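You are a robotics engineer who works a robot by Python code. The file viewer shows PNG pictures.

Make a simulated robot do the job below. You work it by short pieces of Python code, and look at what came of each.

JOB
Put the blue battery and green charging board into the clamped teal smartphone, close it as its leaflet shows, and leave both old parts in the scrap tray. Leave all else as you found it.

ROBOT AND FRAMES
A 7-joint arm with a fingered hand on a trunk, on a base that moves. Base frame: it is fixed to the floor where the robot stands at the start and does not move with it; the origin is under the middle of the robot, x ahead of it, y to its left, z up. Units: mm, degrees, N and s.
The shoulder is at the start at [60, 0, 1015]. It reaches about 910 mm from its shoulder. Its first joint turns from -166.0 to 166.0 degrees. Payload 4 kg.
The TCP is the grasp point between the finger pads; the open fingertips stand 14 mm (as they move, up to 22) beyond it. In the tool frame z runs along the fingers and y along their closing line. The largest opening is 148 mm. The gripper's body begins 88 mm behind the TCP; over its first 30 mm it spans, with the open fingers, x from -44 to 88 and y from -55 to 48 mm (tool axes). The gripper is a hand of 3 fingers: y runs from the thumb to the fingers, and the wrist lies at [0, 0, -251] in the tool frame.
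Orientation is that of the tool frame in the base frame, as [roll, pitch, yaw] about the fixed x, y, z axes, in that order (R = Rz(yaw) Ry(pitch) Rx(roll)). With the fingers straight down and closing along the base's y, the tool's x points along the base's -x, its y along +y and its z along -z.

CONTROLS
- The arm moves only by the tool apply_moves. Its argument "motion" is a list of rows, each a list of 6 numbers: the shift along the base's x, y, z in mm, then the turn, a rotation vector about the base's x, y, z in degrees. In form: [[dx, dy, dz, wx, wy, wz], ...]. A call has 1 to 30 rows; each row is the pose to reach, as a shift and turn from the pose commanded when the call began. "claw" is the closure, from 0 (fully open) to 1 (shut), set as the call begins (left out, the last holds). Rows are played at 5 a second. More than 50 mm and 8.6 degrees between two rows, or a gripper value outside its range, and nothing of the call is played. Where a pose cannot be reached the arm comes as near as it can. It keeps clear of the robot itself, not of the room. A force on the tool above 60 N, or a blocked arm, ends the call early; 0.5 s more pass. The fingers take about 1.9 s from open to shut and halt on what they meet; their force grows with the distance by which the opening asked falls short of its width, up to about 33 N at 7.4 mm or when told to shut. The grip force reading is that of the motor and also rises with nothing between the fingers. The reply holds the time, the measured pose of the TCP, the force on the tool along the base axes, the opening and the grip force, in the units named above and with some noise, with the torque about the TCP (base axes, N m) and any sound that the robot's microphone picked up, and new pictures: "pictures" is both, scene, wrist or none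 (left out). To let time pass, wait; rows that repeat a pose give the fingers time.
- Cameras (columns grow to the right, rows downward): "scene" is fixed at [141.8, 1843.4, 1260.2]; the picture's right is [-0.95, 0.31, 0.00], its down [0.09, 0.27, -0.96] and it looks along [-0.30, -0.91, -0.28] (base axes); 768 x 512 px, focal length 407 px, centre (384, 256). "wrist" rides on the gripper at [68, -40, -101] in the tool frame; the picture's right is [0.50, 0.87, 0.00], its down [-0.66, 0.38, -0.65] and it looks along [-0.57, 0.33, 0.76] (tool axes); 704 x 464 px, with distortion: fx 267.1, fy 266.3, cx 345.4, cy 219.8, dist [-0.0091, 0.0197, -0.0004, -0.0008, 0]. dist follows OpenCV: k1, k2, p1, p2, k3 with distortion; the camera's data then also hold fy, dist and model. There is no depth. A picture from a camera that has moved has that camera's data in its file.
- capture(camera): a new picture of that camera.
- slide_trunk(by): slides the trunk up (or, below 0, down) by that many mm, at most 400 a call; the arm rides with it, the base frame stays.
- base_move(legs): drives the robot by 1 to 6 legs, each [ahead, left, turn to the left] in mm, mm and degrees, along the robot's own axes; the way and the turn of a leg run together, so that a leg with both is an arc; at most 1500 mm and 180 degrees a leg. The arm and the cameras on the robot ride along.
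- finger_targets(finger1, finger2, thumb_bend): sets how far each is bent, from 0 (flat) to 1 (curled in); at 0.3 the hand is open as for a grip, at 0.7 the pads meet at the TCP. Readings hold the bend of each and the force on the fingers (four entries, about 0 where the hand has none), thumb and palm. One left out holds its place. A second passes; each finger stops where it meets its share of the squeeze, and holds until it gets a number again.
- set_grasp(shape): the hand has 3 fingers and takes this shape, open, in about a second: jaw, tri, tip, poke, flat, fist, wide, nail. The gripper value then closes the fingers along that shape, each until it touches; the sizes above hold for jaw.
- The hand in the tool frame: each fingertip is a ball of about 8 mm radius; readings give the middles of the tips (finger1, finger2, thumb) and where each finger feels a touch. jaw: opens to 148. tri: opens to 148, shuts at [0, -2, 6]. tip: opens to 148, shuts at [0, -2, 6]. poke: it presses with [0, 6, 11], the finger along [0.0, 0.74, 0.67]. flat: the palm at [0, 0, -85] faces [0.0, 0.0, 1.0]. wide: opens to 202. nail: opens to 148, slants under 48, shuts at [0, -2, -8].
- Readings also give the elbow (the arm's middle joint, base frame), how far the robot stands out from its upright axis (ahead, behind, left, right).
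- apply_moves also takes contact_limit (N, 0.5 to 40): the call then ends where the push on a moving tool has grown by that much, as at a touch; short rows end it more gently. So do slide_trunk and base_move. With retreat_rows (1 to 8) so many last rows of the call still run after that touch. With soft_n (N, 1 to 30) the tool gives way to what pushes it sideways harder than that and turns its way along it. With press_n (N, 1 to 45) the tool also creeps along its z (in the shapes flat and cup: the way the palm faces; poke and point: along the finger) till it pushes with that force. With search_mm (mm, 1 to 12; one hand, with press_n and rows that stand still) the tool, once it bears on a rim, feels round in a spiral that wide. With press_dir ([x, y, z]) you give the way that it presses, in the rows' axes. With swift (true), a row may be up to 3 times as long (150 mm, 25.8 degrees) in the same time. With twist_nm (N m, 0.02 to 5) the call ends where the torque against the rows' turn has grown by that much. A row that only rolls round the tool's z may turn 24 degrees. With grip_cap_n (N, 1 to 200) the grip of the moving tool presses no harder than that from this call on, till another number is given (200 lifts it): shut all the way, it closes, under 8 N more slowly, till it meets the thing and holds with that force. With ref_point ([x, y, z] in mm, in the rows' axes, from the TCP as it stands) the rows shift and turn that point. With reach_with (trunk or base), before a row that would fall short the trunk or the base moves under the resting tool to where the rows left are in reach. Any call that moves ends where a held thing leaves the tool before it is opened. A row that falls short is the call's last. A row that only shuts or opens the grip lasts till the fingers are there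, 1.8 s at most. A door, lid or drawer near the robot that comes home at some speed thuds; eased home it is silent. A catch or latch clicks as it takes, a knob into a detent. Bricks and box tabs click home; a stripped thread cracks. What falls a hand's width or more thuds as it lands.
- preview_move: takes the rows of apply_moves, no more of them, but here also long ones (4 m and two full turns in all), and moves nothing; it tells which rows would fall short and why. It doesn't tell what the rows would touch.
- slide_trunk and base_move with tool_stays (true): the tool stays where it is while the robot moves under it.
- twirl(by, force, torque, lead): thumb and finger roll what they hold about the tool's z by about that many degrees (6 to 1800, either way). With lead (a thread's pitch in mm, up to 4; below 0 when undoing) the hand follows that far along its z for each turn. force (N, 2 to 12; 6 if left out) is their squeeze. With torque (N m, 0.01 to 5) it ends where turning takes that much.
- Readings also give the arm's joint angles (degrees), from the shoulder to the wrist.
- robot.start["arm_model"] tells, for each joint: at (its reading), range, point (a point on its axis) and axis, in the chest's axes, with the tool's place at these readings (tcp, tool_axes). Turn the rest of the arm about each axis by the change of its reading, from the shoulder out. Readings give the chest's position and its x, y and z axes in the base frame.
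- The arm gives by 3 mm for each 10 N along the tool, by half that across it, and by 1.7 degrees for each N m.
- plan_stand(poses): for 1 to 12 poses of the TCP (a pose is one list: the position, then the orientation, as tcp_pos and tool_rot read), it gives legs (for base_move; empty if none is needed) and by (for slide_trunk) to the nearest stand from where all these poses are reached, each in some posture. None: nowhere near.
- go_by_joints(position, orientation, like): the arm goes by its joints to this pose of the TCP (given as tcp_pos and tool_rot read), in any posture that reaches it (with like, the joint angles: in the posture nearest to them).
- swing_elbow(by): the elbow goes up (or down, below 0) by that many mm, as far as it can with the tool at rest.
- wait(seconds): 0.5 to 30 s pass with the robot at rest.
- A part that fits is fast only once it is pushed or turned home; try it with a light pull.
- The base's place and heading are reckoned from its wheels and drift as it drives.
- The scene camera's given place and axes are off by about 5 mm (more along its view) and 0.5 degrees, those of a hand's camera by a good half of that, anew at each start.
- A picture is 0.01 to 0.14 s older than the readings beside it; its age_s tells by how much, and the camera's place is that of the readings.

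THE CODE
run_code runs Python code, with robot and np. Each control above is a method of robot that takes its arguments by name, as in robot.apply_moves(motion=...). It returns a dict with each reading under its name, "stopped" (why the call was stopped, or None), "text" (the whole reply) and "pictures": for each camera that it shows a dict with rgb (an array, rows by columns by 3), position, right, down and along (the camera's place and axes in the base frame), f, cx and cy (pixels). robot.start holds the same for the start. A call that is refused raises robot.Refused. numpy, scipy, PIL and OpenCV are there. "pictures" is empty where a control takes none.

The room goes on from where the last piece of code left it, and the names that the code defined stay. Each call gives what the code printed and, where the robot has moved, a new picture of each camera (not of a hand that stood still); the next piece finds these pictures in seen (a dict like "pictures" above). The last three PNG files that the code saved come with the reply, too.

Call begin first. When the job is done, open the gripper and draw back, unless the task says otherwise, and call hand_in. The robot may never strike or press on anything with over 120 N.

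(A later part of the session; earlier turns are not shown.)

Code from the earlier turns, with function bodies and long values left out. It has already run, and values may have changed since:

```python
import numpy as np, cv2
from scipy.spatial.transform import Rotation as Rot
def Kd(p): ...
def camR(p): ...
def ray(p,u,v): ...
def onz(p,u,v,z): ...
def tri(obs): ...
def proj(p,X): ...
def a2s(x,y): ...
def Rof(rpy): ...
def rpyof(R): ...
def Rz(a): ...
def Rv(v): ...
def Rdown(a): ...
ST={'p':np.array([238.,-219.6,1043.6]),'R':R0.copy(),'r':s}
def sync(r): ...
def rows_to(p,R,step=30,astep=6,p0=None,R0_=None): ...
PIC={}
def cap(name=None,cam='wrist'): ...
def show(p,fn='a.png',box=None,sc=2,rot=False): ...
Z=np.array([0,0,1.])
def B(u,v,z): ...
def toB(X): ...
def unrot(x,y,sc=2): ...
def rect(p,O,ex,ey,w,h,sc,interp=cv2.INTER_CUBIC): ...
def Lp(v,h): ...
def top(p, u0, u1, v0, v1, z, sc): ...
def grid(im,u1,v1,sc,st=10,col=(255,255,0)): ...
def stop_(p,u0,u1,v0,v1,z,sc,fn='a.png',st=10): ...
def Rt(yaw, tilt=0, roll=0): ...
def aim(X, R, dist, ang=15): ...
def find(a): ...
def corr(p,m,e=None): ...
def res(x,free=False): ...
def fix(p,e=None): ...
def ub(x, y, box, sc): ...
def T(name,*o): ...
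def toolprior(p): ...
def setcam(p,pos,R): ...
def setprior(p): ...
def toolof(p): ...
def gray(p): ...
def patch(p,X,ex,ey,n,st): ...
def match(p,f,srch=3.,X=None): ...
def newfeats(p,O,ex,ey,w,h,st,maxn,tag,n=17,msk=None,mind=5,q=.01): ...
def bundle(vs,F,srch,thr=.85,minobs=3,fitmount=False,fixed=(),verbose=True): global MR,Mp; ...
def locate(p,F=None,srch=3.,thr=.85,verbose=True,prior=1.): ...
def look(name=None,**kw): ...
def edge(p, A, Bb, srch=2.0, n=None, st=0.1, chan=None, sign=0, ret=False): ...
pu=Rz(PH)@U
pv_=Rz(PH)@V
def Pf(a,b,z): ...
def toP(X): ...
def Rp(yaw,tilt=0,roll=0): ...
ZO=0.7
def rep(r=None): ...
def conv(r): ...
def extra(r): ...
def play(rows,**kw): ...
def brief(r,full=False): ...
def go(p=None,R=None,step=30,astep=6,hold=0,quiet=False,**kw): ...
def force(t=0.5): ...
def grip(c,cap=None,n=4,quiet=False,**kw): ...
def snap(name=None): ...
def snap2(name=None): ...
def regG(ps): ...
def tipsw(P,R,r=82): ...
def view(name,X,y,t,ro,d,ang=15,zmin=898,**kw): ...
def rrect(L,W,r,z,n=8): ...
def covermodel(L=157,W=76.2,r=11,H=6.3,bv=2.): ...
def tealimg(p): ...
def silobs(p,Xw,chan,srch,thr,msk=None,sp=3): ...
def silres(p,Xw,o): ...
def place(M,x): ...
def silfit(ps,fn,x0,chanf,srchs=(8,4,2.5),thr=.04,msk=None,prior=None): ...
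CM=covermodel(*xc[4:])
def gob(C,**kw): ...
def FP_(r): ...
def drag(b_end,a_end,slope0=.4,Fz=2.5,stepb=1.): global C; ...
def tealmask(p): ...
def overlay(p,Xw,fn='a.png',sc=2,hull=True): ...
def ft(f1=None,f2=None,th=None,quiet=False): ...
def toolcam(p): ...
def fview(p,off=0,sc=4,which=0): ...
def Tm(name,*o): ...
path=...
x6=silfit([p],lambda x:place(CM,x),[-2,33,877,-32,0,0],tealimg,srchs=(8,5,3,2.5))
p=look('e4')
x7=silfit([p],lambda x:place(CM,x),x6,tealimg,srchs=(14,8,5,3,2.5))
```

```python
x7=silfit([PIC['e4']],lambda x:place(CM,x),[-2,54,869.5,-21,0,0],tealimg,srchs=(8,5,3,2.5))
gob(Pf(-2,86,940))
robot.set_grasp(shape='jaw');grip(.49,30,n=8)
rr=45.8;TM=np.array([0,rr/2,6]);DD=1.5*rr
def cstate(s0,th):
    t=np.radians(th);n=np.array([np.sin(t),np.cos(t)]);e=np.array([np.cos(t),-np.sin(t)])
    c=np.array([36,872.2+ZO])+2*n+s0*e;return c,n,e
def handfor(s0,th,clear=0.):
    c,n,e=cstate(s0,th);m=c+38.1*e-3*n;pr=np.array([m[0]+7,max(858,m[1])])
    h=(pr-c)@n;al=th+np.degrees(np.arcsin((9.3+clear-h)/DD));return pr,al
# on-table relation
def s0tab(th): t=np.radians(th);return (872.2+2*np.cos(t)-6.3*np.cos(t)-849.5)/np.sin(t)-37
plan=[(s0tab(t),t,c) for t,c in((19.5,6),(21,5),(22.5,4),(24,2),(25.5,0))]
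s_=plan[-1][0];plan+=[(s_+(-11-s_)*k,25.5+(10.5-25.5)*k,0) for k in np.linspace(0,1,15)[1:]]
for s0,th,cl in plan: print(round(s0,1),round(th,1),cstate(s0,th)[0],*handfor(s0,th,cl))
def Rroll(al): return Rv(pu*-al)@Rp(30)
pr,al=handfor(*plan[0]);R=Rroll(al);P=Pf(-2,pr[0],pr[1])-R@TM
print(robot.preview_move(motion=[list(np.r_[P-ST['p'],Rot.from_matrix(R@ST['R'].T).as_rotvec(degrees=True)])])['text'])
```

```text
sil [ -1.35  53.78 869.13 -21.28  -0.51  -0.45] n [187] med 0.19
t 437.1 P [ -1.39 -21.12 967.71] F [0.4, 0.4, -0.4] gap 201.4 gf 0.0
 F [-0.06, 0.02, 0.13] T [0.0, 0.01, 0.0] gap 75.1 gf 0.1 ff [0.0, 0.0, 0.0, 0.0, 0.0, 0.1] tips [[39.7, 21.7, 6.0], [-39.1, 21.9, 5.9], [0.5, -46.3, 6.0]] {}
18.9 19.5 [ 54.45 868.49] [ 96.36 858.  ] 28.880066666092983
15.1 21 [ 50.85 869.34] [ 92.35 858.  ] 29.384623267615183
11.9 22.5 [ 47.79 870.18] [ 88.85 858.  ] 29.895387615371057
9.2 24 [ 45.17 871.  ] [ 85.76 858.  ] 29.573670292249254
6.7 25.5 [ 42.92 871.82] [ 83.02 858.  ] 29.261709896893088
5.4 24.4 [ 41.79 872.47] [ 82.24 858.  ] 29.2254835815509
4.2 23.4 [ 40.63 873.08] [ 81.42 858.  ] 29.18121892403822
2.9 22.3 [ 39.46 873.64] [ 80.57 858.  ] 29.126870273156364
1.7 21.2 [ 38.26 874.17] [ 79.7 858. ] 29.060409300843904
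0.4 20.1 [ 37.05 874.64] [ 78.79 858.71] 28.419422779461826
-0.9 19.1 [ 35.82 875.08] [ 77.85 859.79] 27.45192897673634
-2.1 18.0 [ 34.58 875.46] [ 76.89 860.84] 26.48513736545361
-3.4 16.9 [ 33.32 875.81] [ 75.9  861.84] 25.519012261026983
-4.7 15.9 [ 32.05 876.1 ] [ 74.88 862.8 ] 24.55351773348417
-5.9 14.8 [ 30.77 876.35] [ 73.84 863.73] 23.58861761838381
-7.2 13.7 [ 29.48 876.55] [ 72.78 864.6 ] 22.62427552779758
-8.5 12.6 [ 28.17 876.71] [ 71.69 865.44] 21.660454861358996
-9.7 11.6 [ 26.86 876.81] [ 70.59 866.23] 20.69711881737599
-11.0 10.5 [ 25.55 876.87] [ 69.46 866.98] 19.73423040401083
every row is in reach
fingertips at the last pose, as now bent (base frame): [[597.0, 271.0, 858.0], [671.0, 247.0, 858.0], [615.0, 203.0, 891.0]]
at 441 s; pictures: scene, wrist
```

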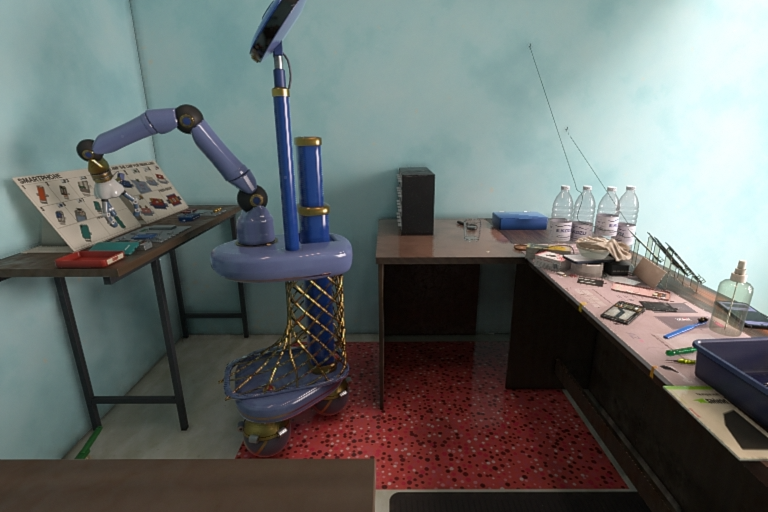

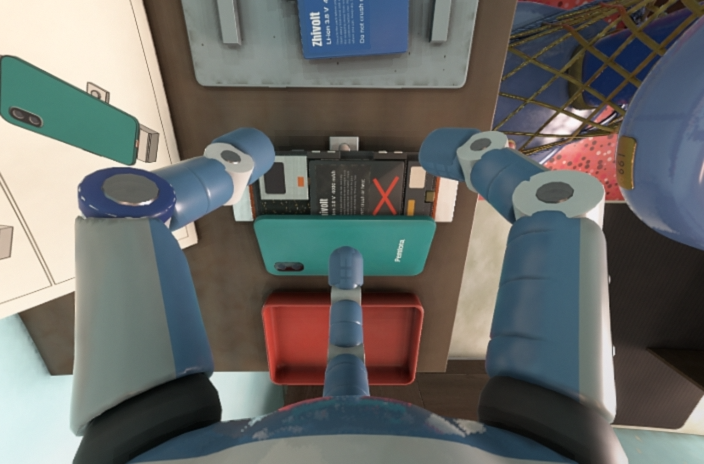

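```python
grip(.635,n=5,quiet=True)
go(Pf(-1,175,930),Rp(30))
r=go(Pf(-1,175,873),contact_limit=3,hold=2)
go(Pf(-1,194,873),contact_limit=4,step=3,hold=2);go(ST['p']-pv_*8,step=5);go(ST['p']+Z*60)
grip(.49,n=5)
def goh(pr,al,a=-1.,**kw):
    R=Rroll(al);return go(Pf(a,pr[0],pr[1])-R@TM,R,**kw)
goh([94,915],30);goh([95,875],30,hold=2);p=look('f0');print(toP(p['t']+p['R']@TM))
for z in (871,868,865,863,861,860,859.3,858.6,858):
    r=goh([96,z],30,quiet=True,hold=2);print(z,FP_(r),r['finger forces'],extra(r))
    if max(r['finger forces'])>.5: break
p=look('f1');print(toP(p['t']+p['R']@TM));show(p,rot=True)
```

```text
t 445.7 P [ -2.18 175.12 928.57] F [-0.5, -0.5, 0.7] gap 53.3 gf 0.0
t 448.5 P [ -0.85 174.28 868.77] F [0.55, 0.27, -0.52] gap 53.3 gf 0.1
t 450.5 P [ -1.54 192.72 872.07] F [0.1, -0.22, 0.4] gap 53.3 gf 0.0
t 451.2 P [ -0.62 186.49 872.07] F [-1.0, -0.2, 0.9] gap 53.3 gf 0.0
t 452.1 P [ -4.2  187.73 931.47] F [-0.4, 1.0, 0.1] gap 53.3 gf 0.1
 F [0.03, 0.03, 0.01] T [0.0, 0.0, 0.01] gap 75.0 gf 0.1 ff [0.0, 0.2, 0.1, 0.0, 0.1, 0.0] tips [[39.1, 23.0, 5.9], [-39.0, 23.2, 6.5], [-0.1, -45.9, 5.2]] {}
t 455.1 P [ -1.46  78.1  930.69] F [0.2, -0.1, 0.2] gap 75.1 gf 0.1
t 456.0 P [ -1.06  80.34 889.99] F [0.02, -0.02, -0.32] gap 75.1 gf 0.1
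loc n 54 49 med 0.19 dx [ 0.2   0.33  0.44 -0.06  0.11 -0.01] tool [516.48 434.14 890.1 ] -cmd [-0.38  1.64 -1.54] [-0.02  0.06  0.1 ]
[ -1.42  96.63 873.45]
871 [ 0.34  0.1  -0.03] [0.1, 0.0, 0.1, 0.0, 0.0, 0.1] {}
868 [0.15 0.3  1.11] [0.4, 0.6, 0.0, 0.0, 0.0, 0.0] {'touch': [[50.2, 36.8, -8.9], [-51.0, 36.7, -9.1], None]}
loc n 50 41 med 0.22 dx [ 0.44  0.18 -0.61 -0.02  0.01  0.07] tool [516.56 434.48 883.9 ] -cmd [-0.29  0.97 -0.75] [0.02 0.06 0.06]
[ -1.32  96.97 867.26]
at 458 s; pictures: scene, wrist, a.png
```

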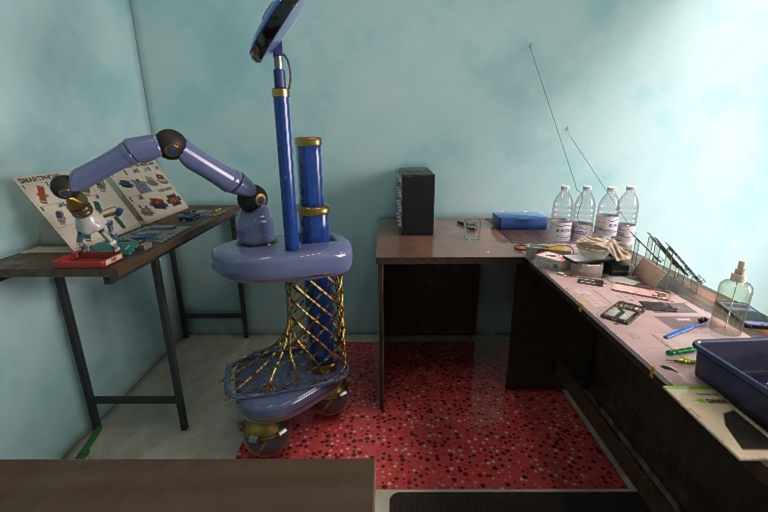

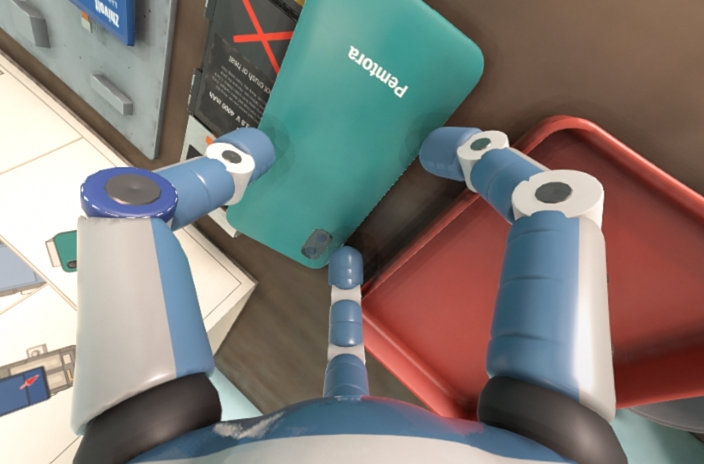

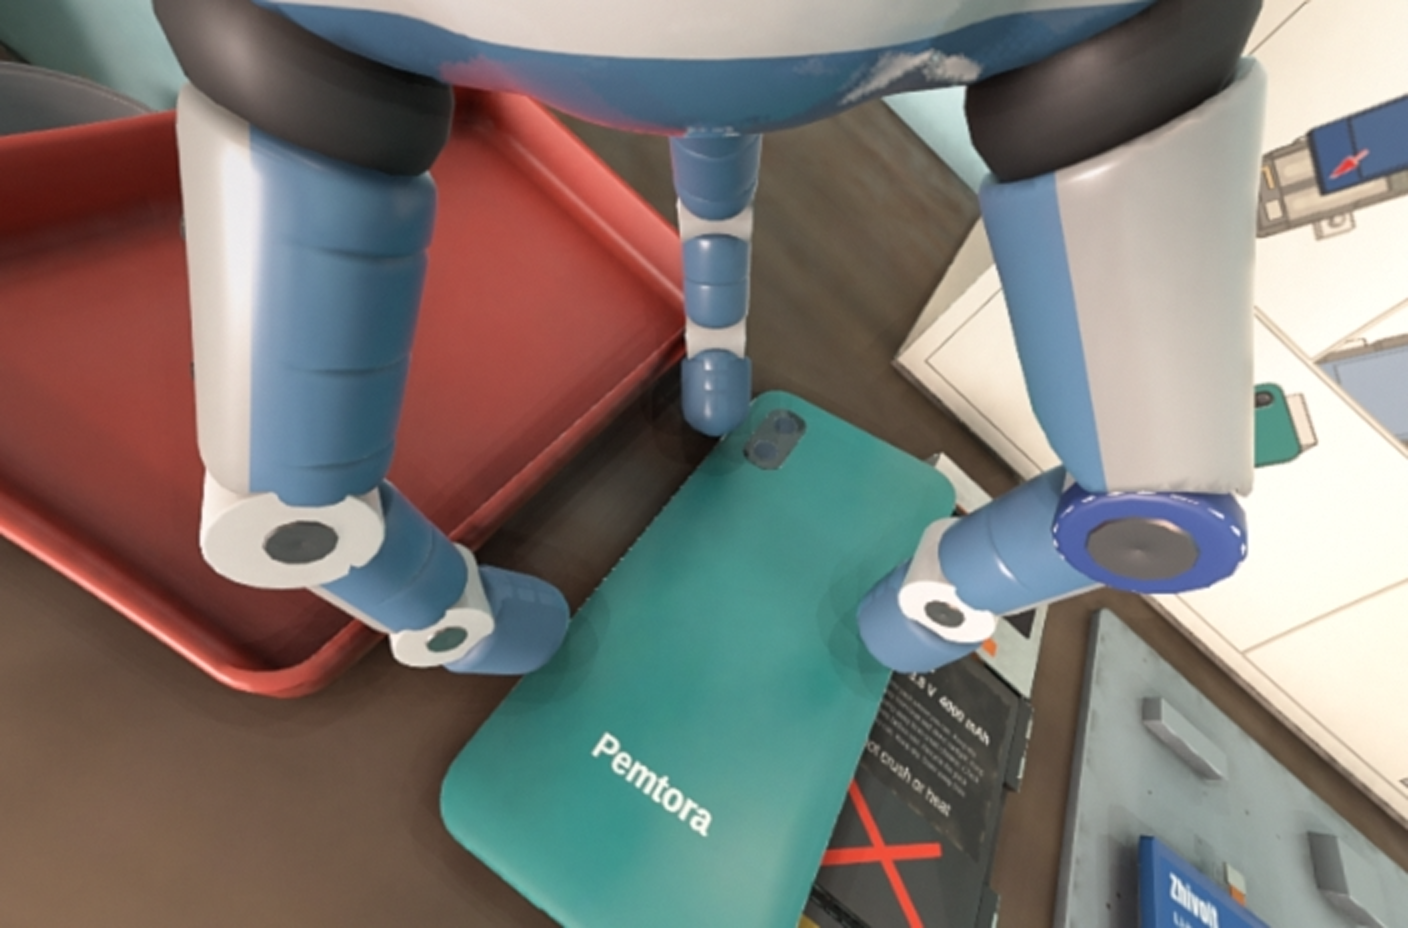

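```python
goh([94,925],30)
grip(.635,n=5,quiet=True)
go(Pf(-1,182,935),Rp(30))
r=go(Pf(-1,182,875),contact_limit=3,hold=2)
go(Pf(-1,206.5,875),contact_limit=4,step=3,hold=2);go(ST['p']-pv_*8,step=5);go(ST['p']+Z*60)
grip(.49,n=5)
goh([94,915],28);goh([95,872],28,hold=2);p=look('f0');print(toP(p['t']+p['R']@TM))
for z in (868,865,863,861.5,860.5,859.8,859.1,858.5):
    r=goh([95,z],28,quiet=True,hold=2);print(z,FP_(r),r['finger forces'],extra(r))
    if max(r['finger forces'])>.5: break
p=look('f1');print(toP(p['t']+p['R']@TM));show(p,rot=True)
```

```text
t 459.3 P [ -2.04  78.86 942.09] F [0.0, -0.5, -0.2] gap 75.1 gf 0.1
t 462.9 P [ -1.4  182.23 934.57] F [0.5, -0.8, -0.4] gap 54.2 gf 0.1
t 465.9 P [ -3.46 182.06 872.47] F [0.12, -0.04, -0.05] gap 54.2 gf 0.1
t 468.3 P [ -0.75 204.48 873.56] F [-0.23, -0.25, -0.09] gap 54.2 gf 0.0
t 469.0 P [ -1.25 197.78 873.96] F [0.3, -0.5, 0.6] gap 54.2 gf 0.1
t 469.9 P [  0.79 197.42 933.06] F [-0.3, -0.1, 0.0] gap 54.2 gf 0.0
 F [-0.15, 0.02, -0.03] T [0.0, 0.0, 0.0] gap 74.8 gf 0.0 ff [0.1, 0.0, 0.1, 0.1, 0.0, 0.1] tips [[38.7, 22.6, 6.0], [-38.9, 22.0, 6.3], [0.2, -44.8, 5.4]] {}
t 472.9 P [ -2.19  76.8  928.89] F [0.1, 0.7, 0.0] gap 74.7 gf 0.0
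t 473.7 P [ -0.09  75.59 888.19] F [0.65, -0.18, -0.43] gap 74.7 gf 0.1
loc n 47 41 med 0.17 dx [ 0.69  0.32 -0.29 -0.03  0.04  0.01] tool [517.53 430.76 886.99] -cmd [ 0.67 -1.18 -1.06] [-0.12  0.06  0.08]
[ -0.38  93.78 870.9 ]
868 [ 0.05  0.48 -0.45] [0.0, 0.1, 0.0, 0.0, 0.0, 0.0] {}
865 [-0.13 -0.25  0.21] [0.0, 0.0, 0.1, 0.0, 0.1, 0.1] {}
863 [ 0.02 -0.18  0.58] [0.1, 0.7, 0.0, 0.0, 0.0, 0.0] {'touch': [None, [-40.9, 20.1, 15.2], None]}
loc n 40 38 med 0.16 dx [ 0.01 -0.06 -0.51 -0.02 -0.04  0.02] tool [517.17 432.08 878.43] -cmd [ 0.31  0.15 -0.62] [-0.02 -0.01  0.07]
[ -0.71  95.14 862.38]
at 477 s; pictures: scene, wrist, a.png
```

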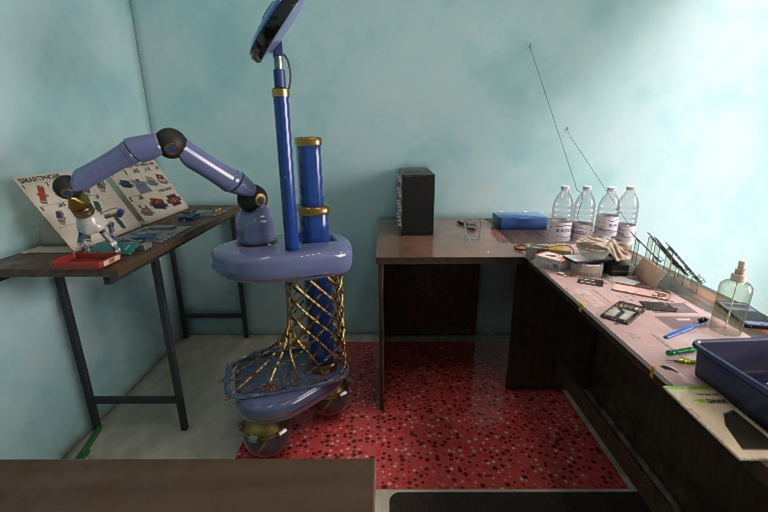

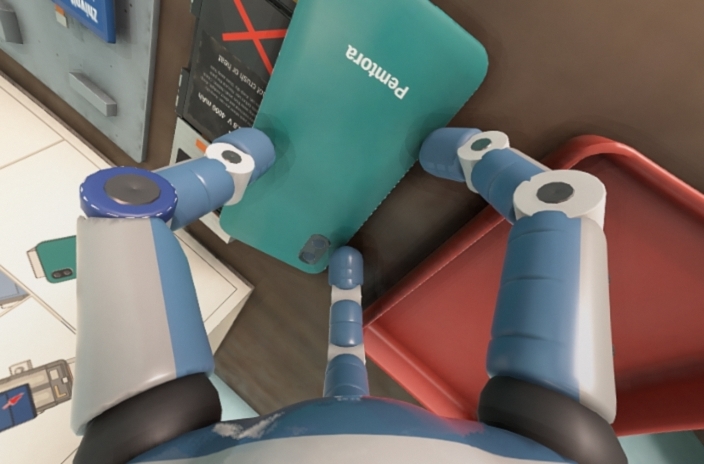

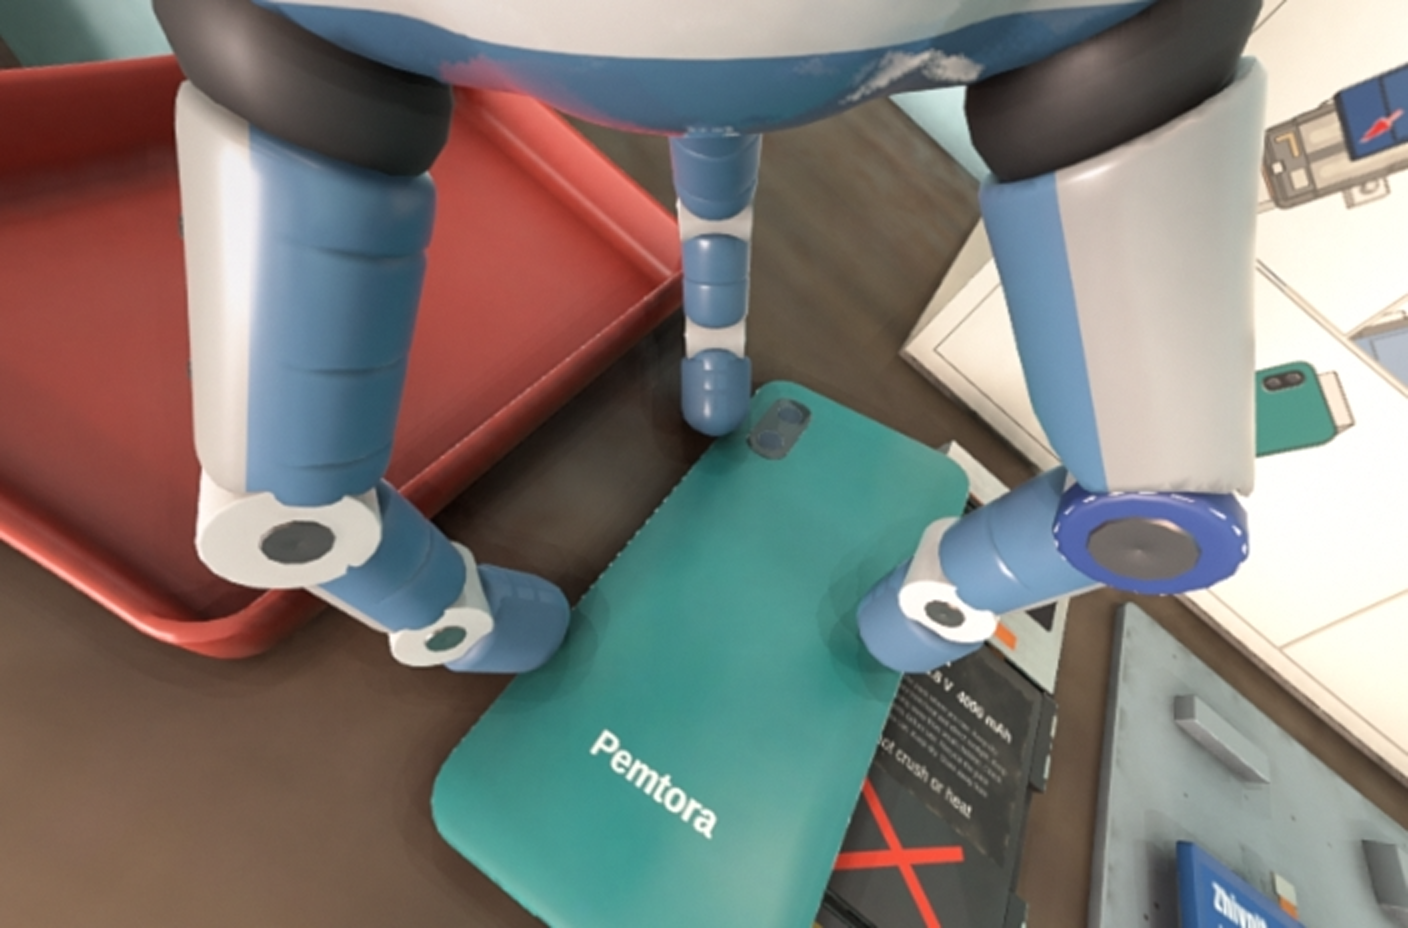

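```python
goh([97,864.5],28,quiet=True);goh([99.5,863],28,quiet=True)
for z in (861.5,860.8,860.1,859.5,859):
    r=goh([99.5,z],28,quiet=True,hold=2);print(z,FP_(r),r['finger forces'],extra(r))
    if max(r['finger forces'])>.5: break
zt=z+.5;print(zt)
for b in np.arange(98,83,-1.5):
    r=goh([b,zt],28.5,quiet=True,hold=2);f=FP_(r);print(b,f,r['finger forces'],extra(r))
    if np.linalg.norm(f)>2.5: break
p=look('f2');x8=silfit([p],lambda x:place(CM,x),[-1,42,873,-25,0,0],tealimg,srchs=(14,8,5,3,2.5));overlay(p,place(CM,x8))
```

```text
861.5 [ 0.08 -0.23 -0.03] [0.1, 0.0, 0.0, 0.0, 0.1, 0.0] {}
860.8 [ 0.06 -0.46 -0.54] [0.0, 0.0, 0.1, 0.0, 0.1, 0.0] {}
860.1 [0.07 0.15 1.25] [0.3, 1.2, 0.1, 0.1, 0.0, 0.0] {'touch': [None, [-38.5, 26.6, 14.7], None]}
860.6
98.0 [ 0.17 -0.25  0.02] [0.0, 0.1, 0.0, 0.0, 0.0, 0.0] {}
96.5 [-0.45  0.58  0.12] [0.3, 0.1, 0.1, 0.0, 0.1, 0.1] {}
95.0 [0.09 0.4  0.44] [0.7, 0.1, 0.0, 0.1, 0.0, 0.1] {'touch': [[41.9, 19.1, 14.7], None, None]}
93.5 [-0.07  0.94  1.24] [2.0, 0.0, 0.0, 0.0, 0.0, 0.1] {'touch': [[41.4, 18.5, 15.5], None, None]}
92.0 [0.16 1.77 3.07] [3.1, 0.6, 0.0, 0.1, 0.1, 0.1] {'touch': [[42.9, 20.7, 14.9], [-42.4, 19.5, 15.1], None]}
loc n 42 36 med 0.24 dx [ 0.12 -0.12 -0.69 -0.02 -0.01 -0.01] tool [516.23 430.31 876.15] -cmd [-0.66  1.23 -0.65] [0.16 0.06 0.03]
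sil [  0.47  47.3  886.18 -21.65  10.02  -3.62] n [73] med 0.11
at 484 s; pictures: scene, wrist, a.png
```

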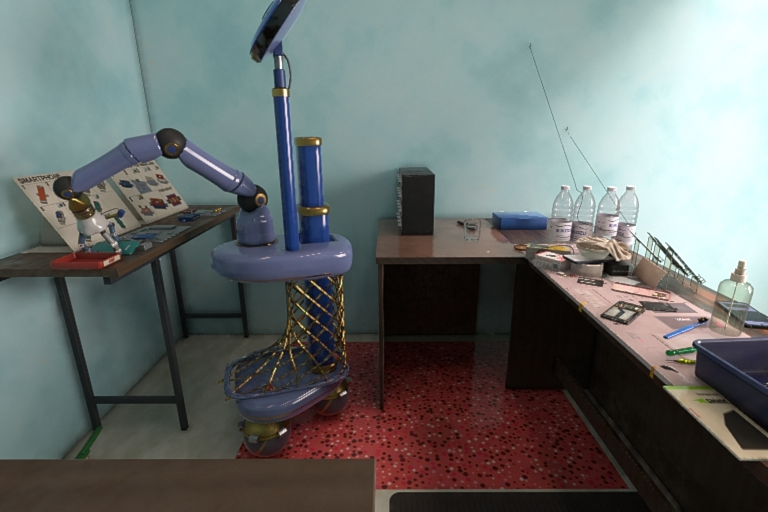

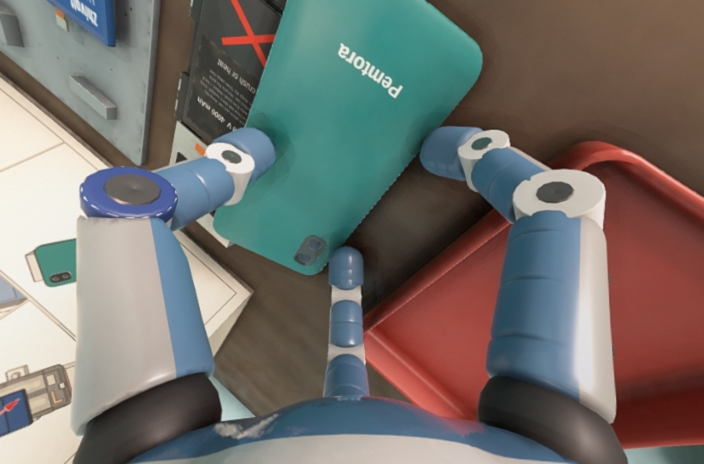

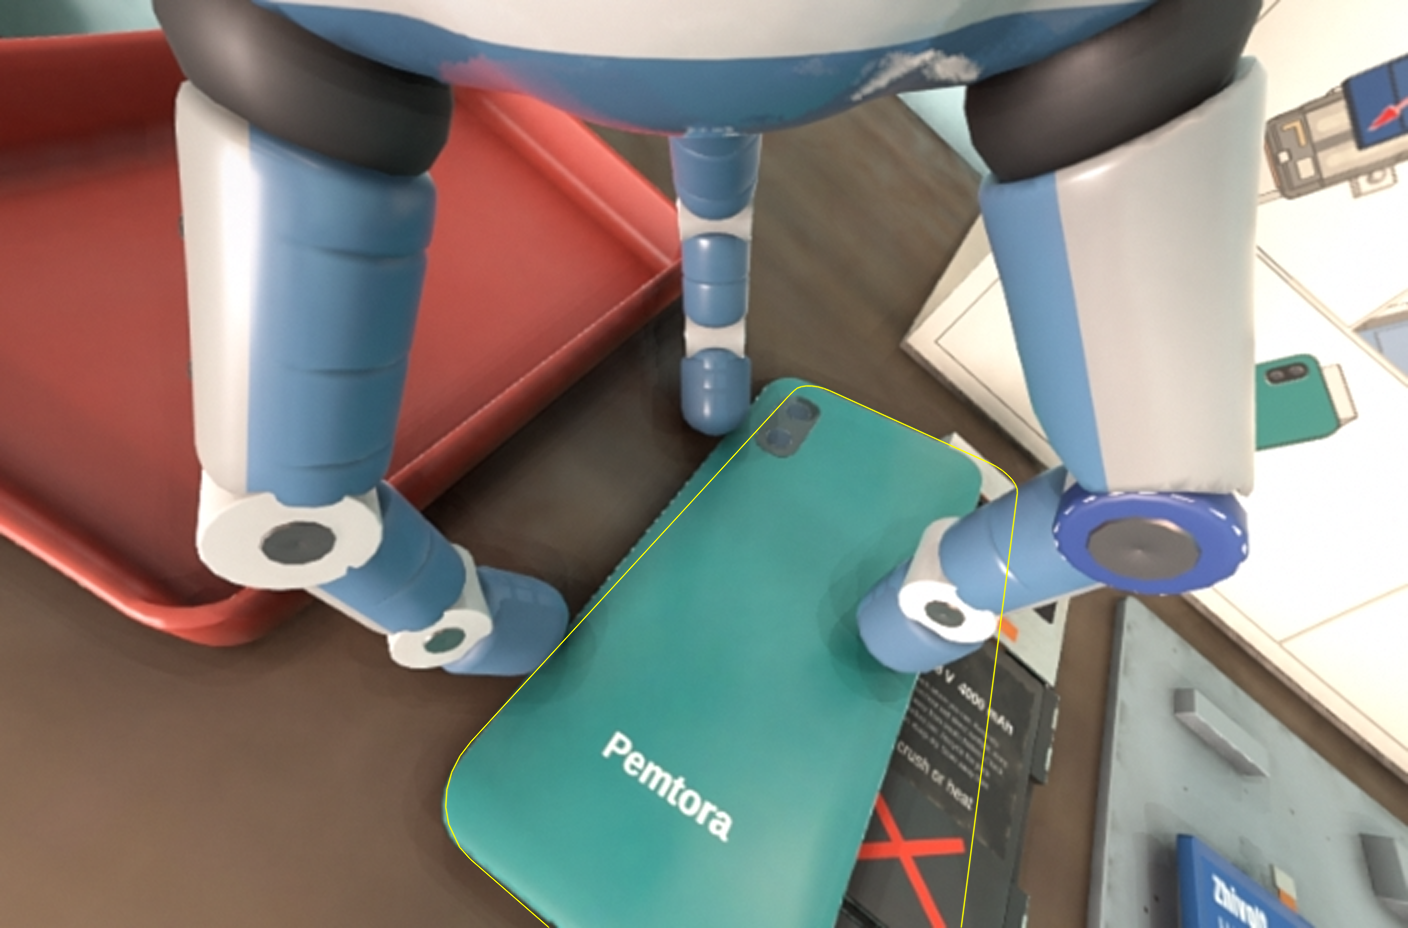

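```python
goh([97,863],28,quiet=True,step=2);goh([95,930],28)
go(B(500,450,950),Rp(0),claw=0,hold=6)
p=look('tr2');stop_(p,420,620,360,610,872,4)
x8=silfit([p],lambda x:place(CM,x),x7,tealimg,srchs=(8,5,3,2.5))
```

```text
t 486.2 P [ -0.71  78.04 943.79] F [-0.4, 0.0, -0.4] gap 75.2 gf 0.0
t 488.9 P [-17.85  95.17 948.68] F [-0.01, -0.04, -0.03] gap 148.0 gf 0.1
loc n 110 108 med 0.12 dx [-0.15 -0.1   0.42 -0.06  0.    0.01] tool [499.57 449.02 949.24] -cmd [-0.43 -0.98 -0.76] [-0.11 -0.01 -0.07]
sil [ -2.29  50.99 870.53 -20.81  -0.48   0.21] n [194] med 0.26
at 489 s; pictures: scene, wrist, a.png
```

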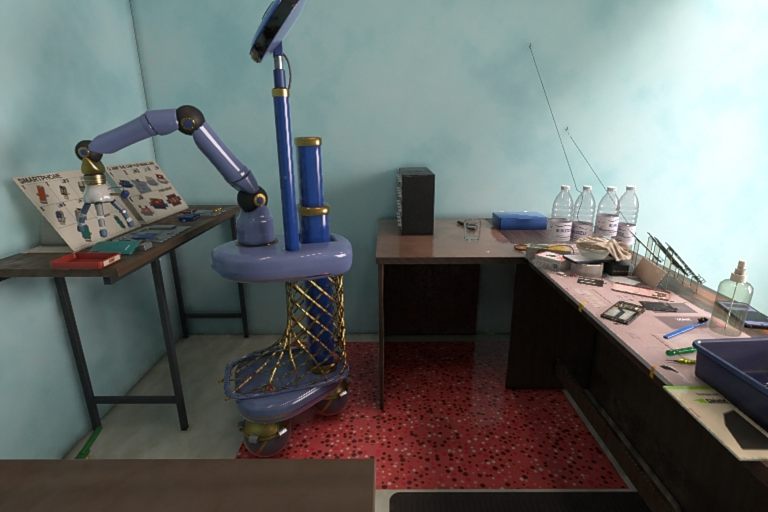

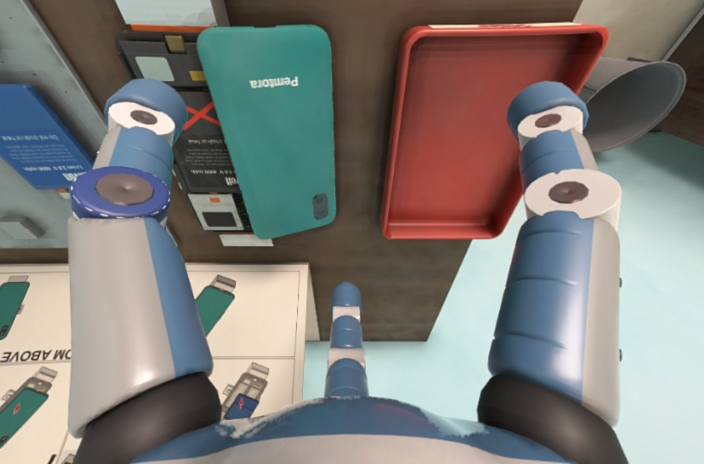

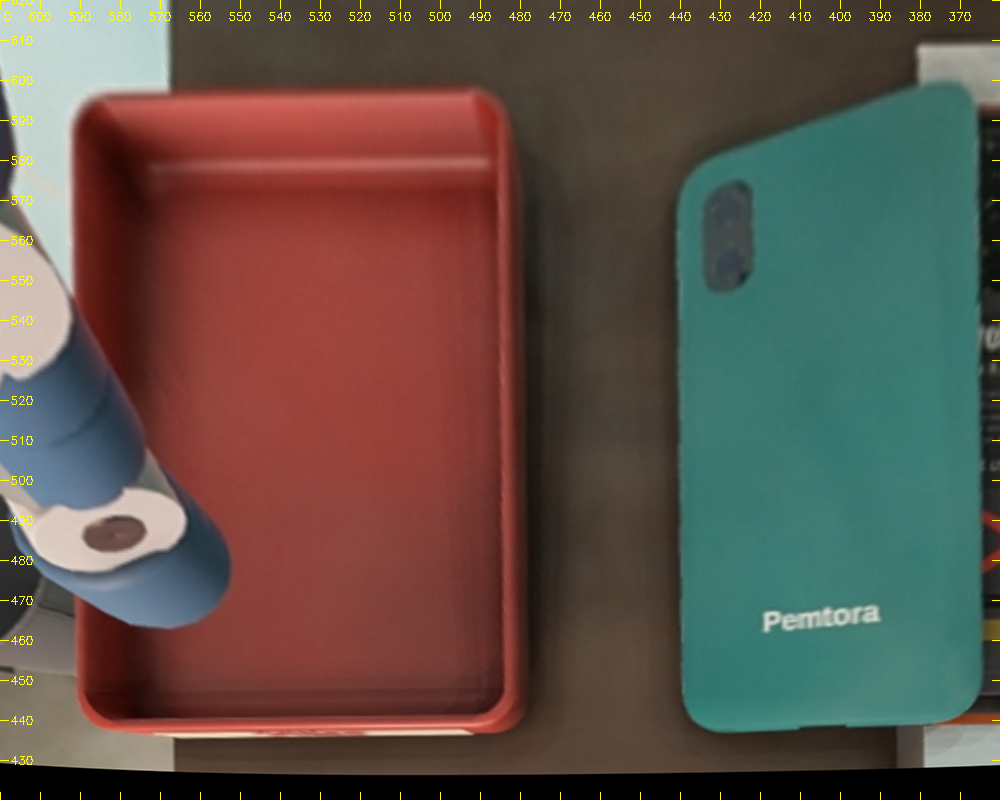

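```python
grip(.435,n=7)
go(Pf(-1,250-25,930),Rp(30));r=go(Pf(-1,225,873.5),contact_limit=2.5,hold=2)
if not r['stopped']:
    go(Pf(-1,205-25,873.5),step=2.5,contact_limit=3,hold=2);rep()
    for b in np.arange(202,176,-2.):
        r=go(Pf(-1,b-25,873.5),quiet=True,hold=2);f=FP_(r);print(b,f,r['finger forces'],extra(r))
        if np.linalg.norm(f)>3: break
p=look('tr3');x8=silfit([p],lambda x:place(CM,x),[-2,32,878,-35,0,0],tealimg,srchs=(14,8,5,3,2.5));overlay(p,place(CM,x8))
show(cap(cam='scene'),'b.png',box=(50,190,190,280),sc=8)
```

```text
F [0.12, -0.04, 0.01] T [-0.01, -0.01, -0.01] gap 83.7 gf 0.0 ff [0.0, 0.1, 0.1, 0.0, 0.1, 0.0] tips [[42.7, 25.1, 5.5], [-42.3, 25.0, 5.8], [-0.4, -50.1, 6.5]] {}
t 493.9 P [ -1.43 223.15 929.56] F [-0.9, 0.4, -0.3] gap 83.7 gf 0.1
t 496.7 P [ -1.17 223.96 871.96] F [0.11, -0.16, 0.0] gap 83.7 gf 0.0
t 500.9 P [ -0.16 178.21 872.37] F [0.35, 0.43, 0.27] gap 83.4 gf 0.0
 F [0.35, 0.43, 0.27] T [0.01, 0.04, 0.02] gap 83.4 gf 0.0 ff [0.0, 0.0, 0.0, 0.0, 0.1, 0.0] tips [[42.7, 25.1, 5.5], [-42.3, 25.0, 5.8], [-0.4, -50.1, 6.5]] {}
202.0 [0.27 0.34 0.05] [0.0, 0.2, 0.0, 0.0, 0.1, 0.0] {}
200.0 [-0.17  0.06  0.1 ] [0.0, 0.1, 0.0, 0.1, 0.1, 0.1] {}
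198.0 [0.12 0.47 0.13] [0.1, 0.1, 0.0, 0.0, 0.0, 0.0] {}
196.0 [-0.04  0.13  0.42] [0.1, 0.1, 0.0, 0.0, 0.1, 0.0] {}
194.0 [-0.44  0.51  0.02] [0.0, 0.1, 0.1, 0.1, 0.1, 0.0] {}
192.0 [ 0.37  0.1  -0.48] [0.1, 0.2, 0.0, 0.0, 0.0, 0.0] {}
190.0 [0.04 0.66 0.3 ] [0.2, 0.2, 0.0, 0.0, 0.0, 0.0] {}
188.0 [-0.12  0.03 -0.18] [0.0, 0.2, 0.1, 0.0, 0.1, 0.0] {}
186.0 [-0.31  0.41 -0.12] [0.1, 0.1, 0.0, 0.0, 0.0, 0.1] {}
184.0 [0.28 0.18 0.44] [0.3, 0.1, 0.0, 0.0, 0.0, 0.0] {}
182.0 [-0.26  0.4  -0.07] [0.1, 0.1, 0.0, 0.0, 0.0, 0.0] {}
180.0 [0.43 0.24 0.4 ] [0.2, 0.1, 0.0, 0.0, 0.1, 0.0] {}
178.0 [-0.32  0.14  0.57] [0.2, 0.2, 0.0, 0.0, 0.0, 0.0] {}
loc n 0 0 med None dx [0. 0. 0. 0. 0. 0.] tool [517.71 507.43 872.43] -cmd [ 1.46  0.09 -1.07] [ 0.04 -0.06 -0.14]
Traceback (most recent call last):
  File "code48", line 9, in <module>
    p=look('tr3');x8=silfit([p],lambda x:place(CM,x),[-2,32,878,-35,0,0],tealimg,srchs=(14,8,5,3,2.5));overlay(p,place(CM,x8))
                     ~~~~~~^^^^^^^^^^^^^^^^^^^^^^^^^^^^^^^^^^^^^^^^^^^^^^^^^^^^^^^^^^^^^^^^^^^^^^^^^^^
  File "code29", line 48, in silfit
    Os=[silobs(p,fn(x),c,sr,thr,msk) for p,c in zip(ps,ch)]
        ~~~~~~^^^^^^^^^^^^^^^^^^^^^^
  File "code29", line 30, in silobs
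    for t in (np.arange(n)+.5)/n:
              ~~~~~~~~~^^^
ValueError: array is too big; `arr.size * arr.dtype.itemsize` is larger than the maximum possible size.
at 511 s; pictures: scene, wrist
```

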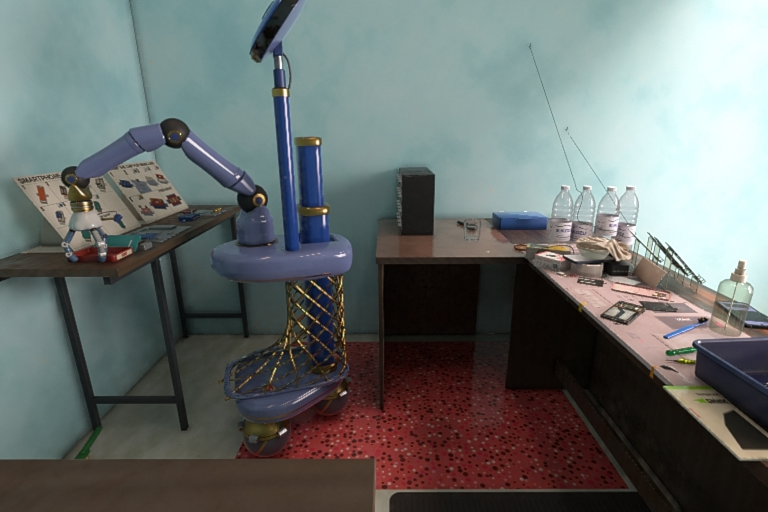

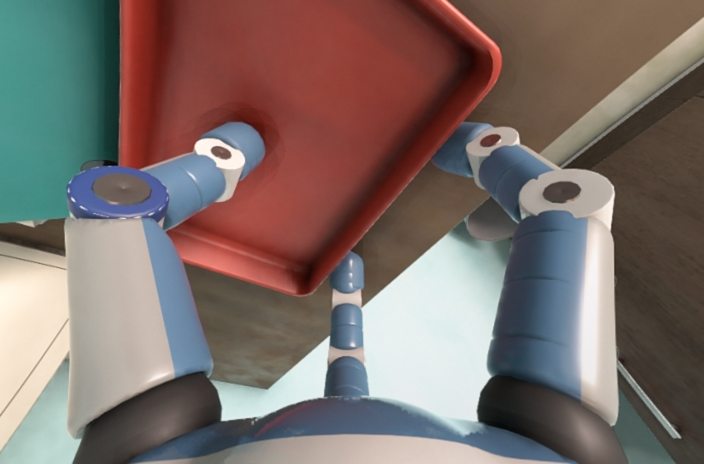

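```python
go(ST['p']+pv_*4,step=2);go(ST['p']+Z*70)
go(Pf(-20,20,965),Rp(0),claw=0,hold=6)
p=look('tr4');x8=silfit([p],lambda x:place(CM,x),[-2,32,878,-35,0,0],tealimg,srchs=(14,8,5,3,2.5));overlay(p,place(CM,x8))
show(cap(cam='scene'),'b.png',box=(50,190,190,280),sc=8)
```

```text
t 511.5 P [ -0.55 156.13 873.17] F [-0.9, 0.1, -0.1] gap 83.9 gf 0.0
t 512.5 P [ -1.1  157.76 942.87] F [-0.3, 0.3, 0.7] gap 83.9 gf 0.0
t 514.8 P [-20.48  20.35 963.6 ] F [-0.02, -0.28, 0.1] gap 147.4 gf 0.2
loc n 105 97 med 0.12 dx [ 0.75 -0.07  0.97 -0.08  0.02  0.01] tool [498.56 374.75 964.52] -cmd [ 0.23  0.57 -0.48] [0.15 0.35 0.17]
sil [ -1.82  33.29 881.04 -38.74   0.56   0.08] n [170] med 0.32
at 515 s; pictures: scene, wrist, a.png, b.png
```

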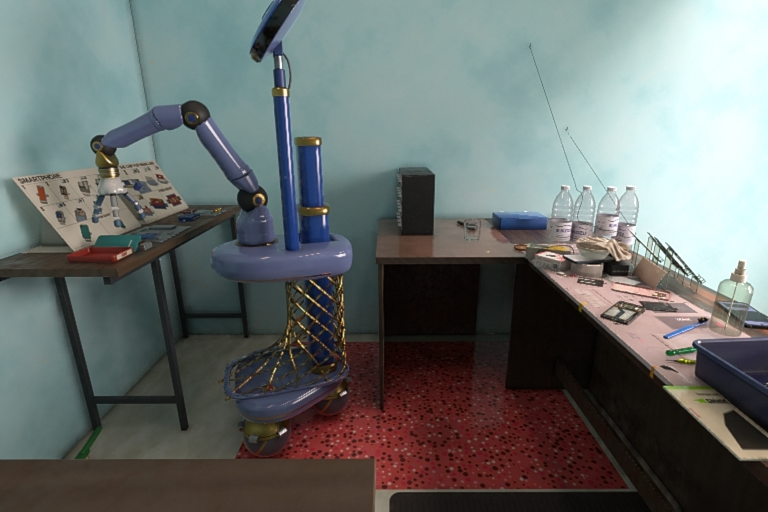

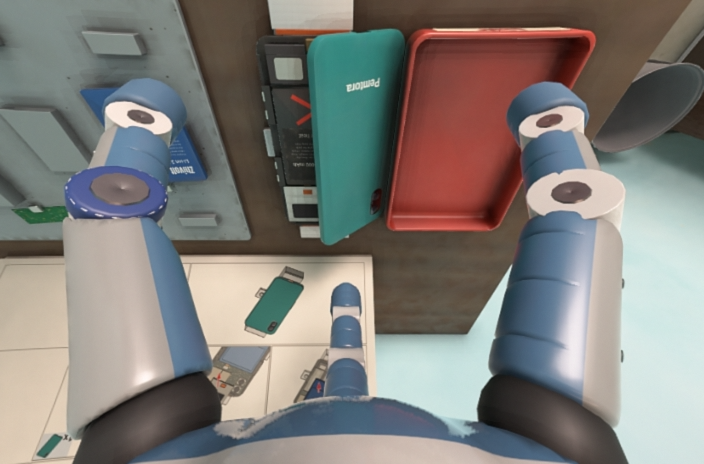

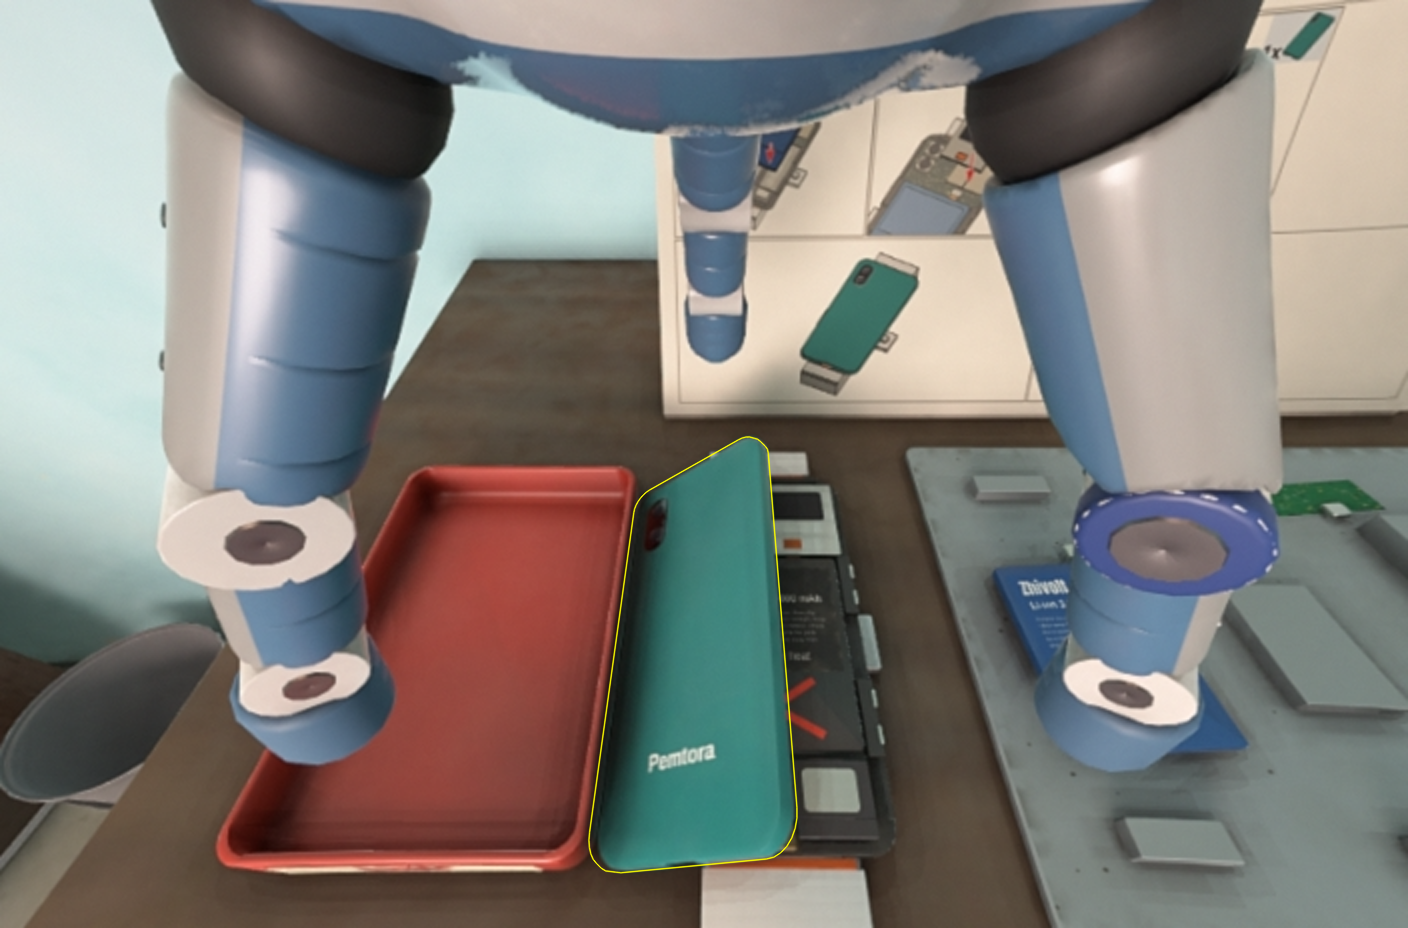

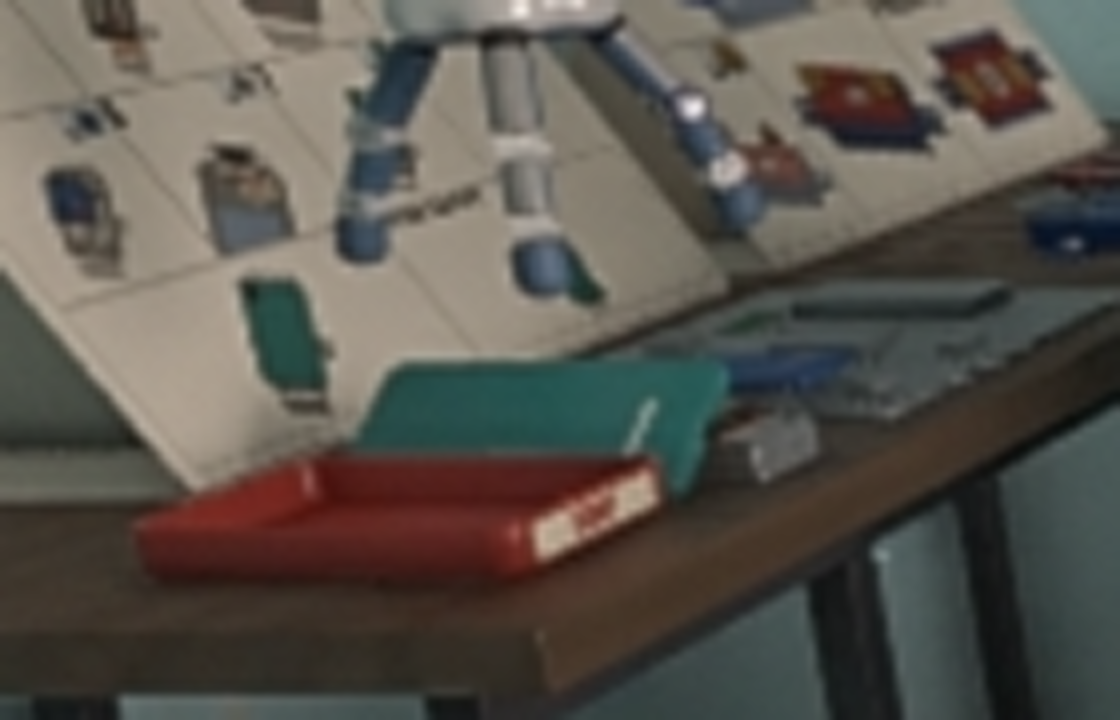

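```python
grip(.635,n=7,quiet=True)
Rdr=Rv(pu*-15)@Rp(30);TM=np.array([0,17.5,6])
gob(Pf(-2,23,935));gob(Pf(-2,23,908),hold=2)
for k in np.arange(-4,36,2.):
    t=np.radians(k);v=np.array([[np.cos(t),-np.sin(t)],[np.sin(t),np.cos(t)]])@np.array([-16,28.5])
    c=np.array([36,873])+v-[max(0,k)*.06,0]
    r=gob(Pf(-2,*c),quiet=True,hold=2);f=FP_(r);print(k,c,f,r['finger forces'][:2])
    if np.linalg.norm(f)>1.8: break
p=look('h0');x9=silfit([p],lambda x:place(CM,x),[-2,28,878,-10,0,0],tealimg,srchs=(14,8,5,3,2.5));overlay(p,place(CM,x9))
show(cap(cam='scene'),'b.png',box=(50,190,190,280),sc=8)
```

```text
t 520.4 P [ -1.92   8.12 944.3 ] F [0.4, -0.3, -0.4] gap 55.0 gf 0.1
t 521.1 P [ -2.26   7.89 917.4 ] F [0.42, 0.2, -0.58] gap 55.0 gf 0.1
-4.0 [ 22.03 902.55] [ 0.05  0.11 -0.09] [0.1, 0.0]
-2.0 [ 21.   902.04] [-0.26 -0.4  -0.15] [0.0, 0.0]
0.0 [ 20.  901.5] [-0.27  0.39  0.17] [0.0, 0.0]
2.0 [ 18.9  900.92] [-0.29 -0.21 -0.26] [0.0, 0.0]
4.0 [ 17.81 900.31] [ 0.4   0.16 -0.06] [0.0, 0.1]
6.0 [ 16.75 899.67] [ 0.46 -0.17  0.1 ] [0.1, 0.0]
8.0 [ 15.71 899.  ] [-0.04  0.2   0.99] [0.1, 0.0]
10.0 [ 14.69 898.29] [-0.08  0.04 -0.05] [0.1, 0.1]
12.0 [ 13.7  897.55] [ 0.23  0.58 -0.04] [0.0, 0.0]
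14.0 [ 12.74 896.78] [-0.2  -0.09 -0.04] [0.1, 0.0]
16.0 [ 11.8  895.99] [-0.59  0.26  0.08] [0.1, 0.0]
18.0 [ 10.9  895.16] [ 0.2  -0.26  0.26] [0.0, 0.1]
20.0 [ 10.02 894.31] [ 0.07 -0.23  0.18] [0.0, 0.0]
22.0 [  9.17 893.43] [-0.04  0.2   0.04] [0.0, 0.1]
24.0 [  8.35 892.53] [ 0.07  0.2  -0.15] [0.0, 0.0]
26.0 [  7.57 891.6 ] [-0.12  0.18 -0.29] [0.0, 0.0]
28.0 [  6.81 890.65] [-0.06  0.12  0.43] [0.0, 0.1]
30.0 [  6.09 889.68] [ 0.08 -0.07  0.23] [0.1, 0.2]
32.0 [  5.41 888.69] [0.43 0.28 2.23] [0.3, 1.7]
loc n 117 108 med 0.12 dx [ 0.88  0.   -0.23 -0.02  0.01 -0.06] tool [516.86 345.14 898.63] -cmd [ 0.28  0.75 -0.39] [-0.12  0.12 -0.27]
sil [ -1.34  29.7  875.77  -7.47   0.21  -0.02] n [219] med 0.24
at 535 s; pictures: scene, wrist, a.png, b.png
```

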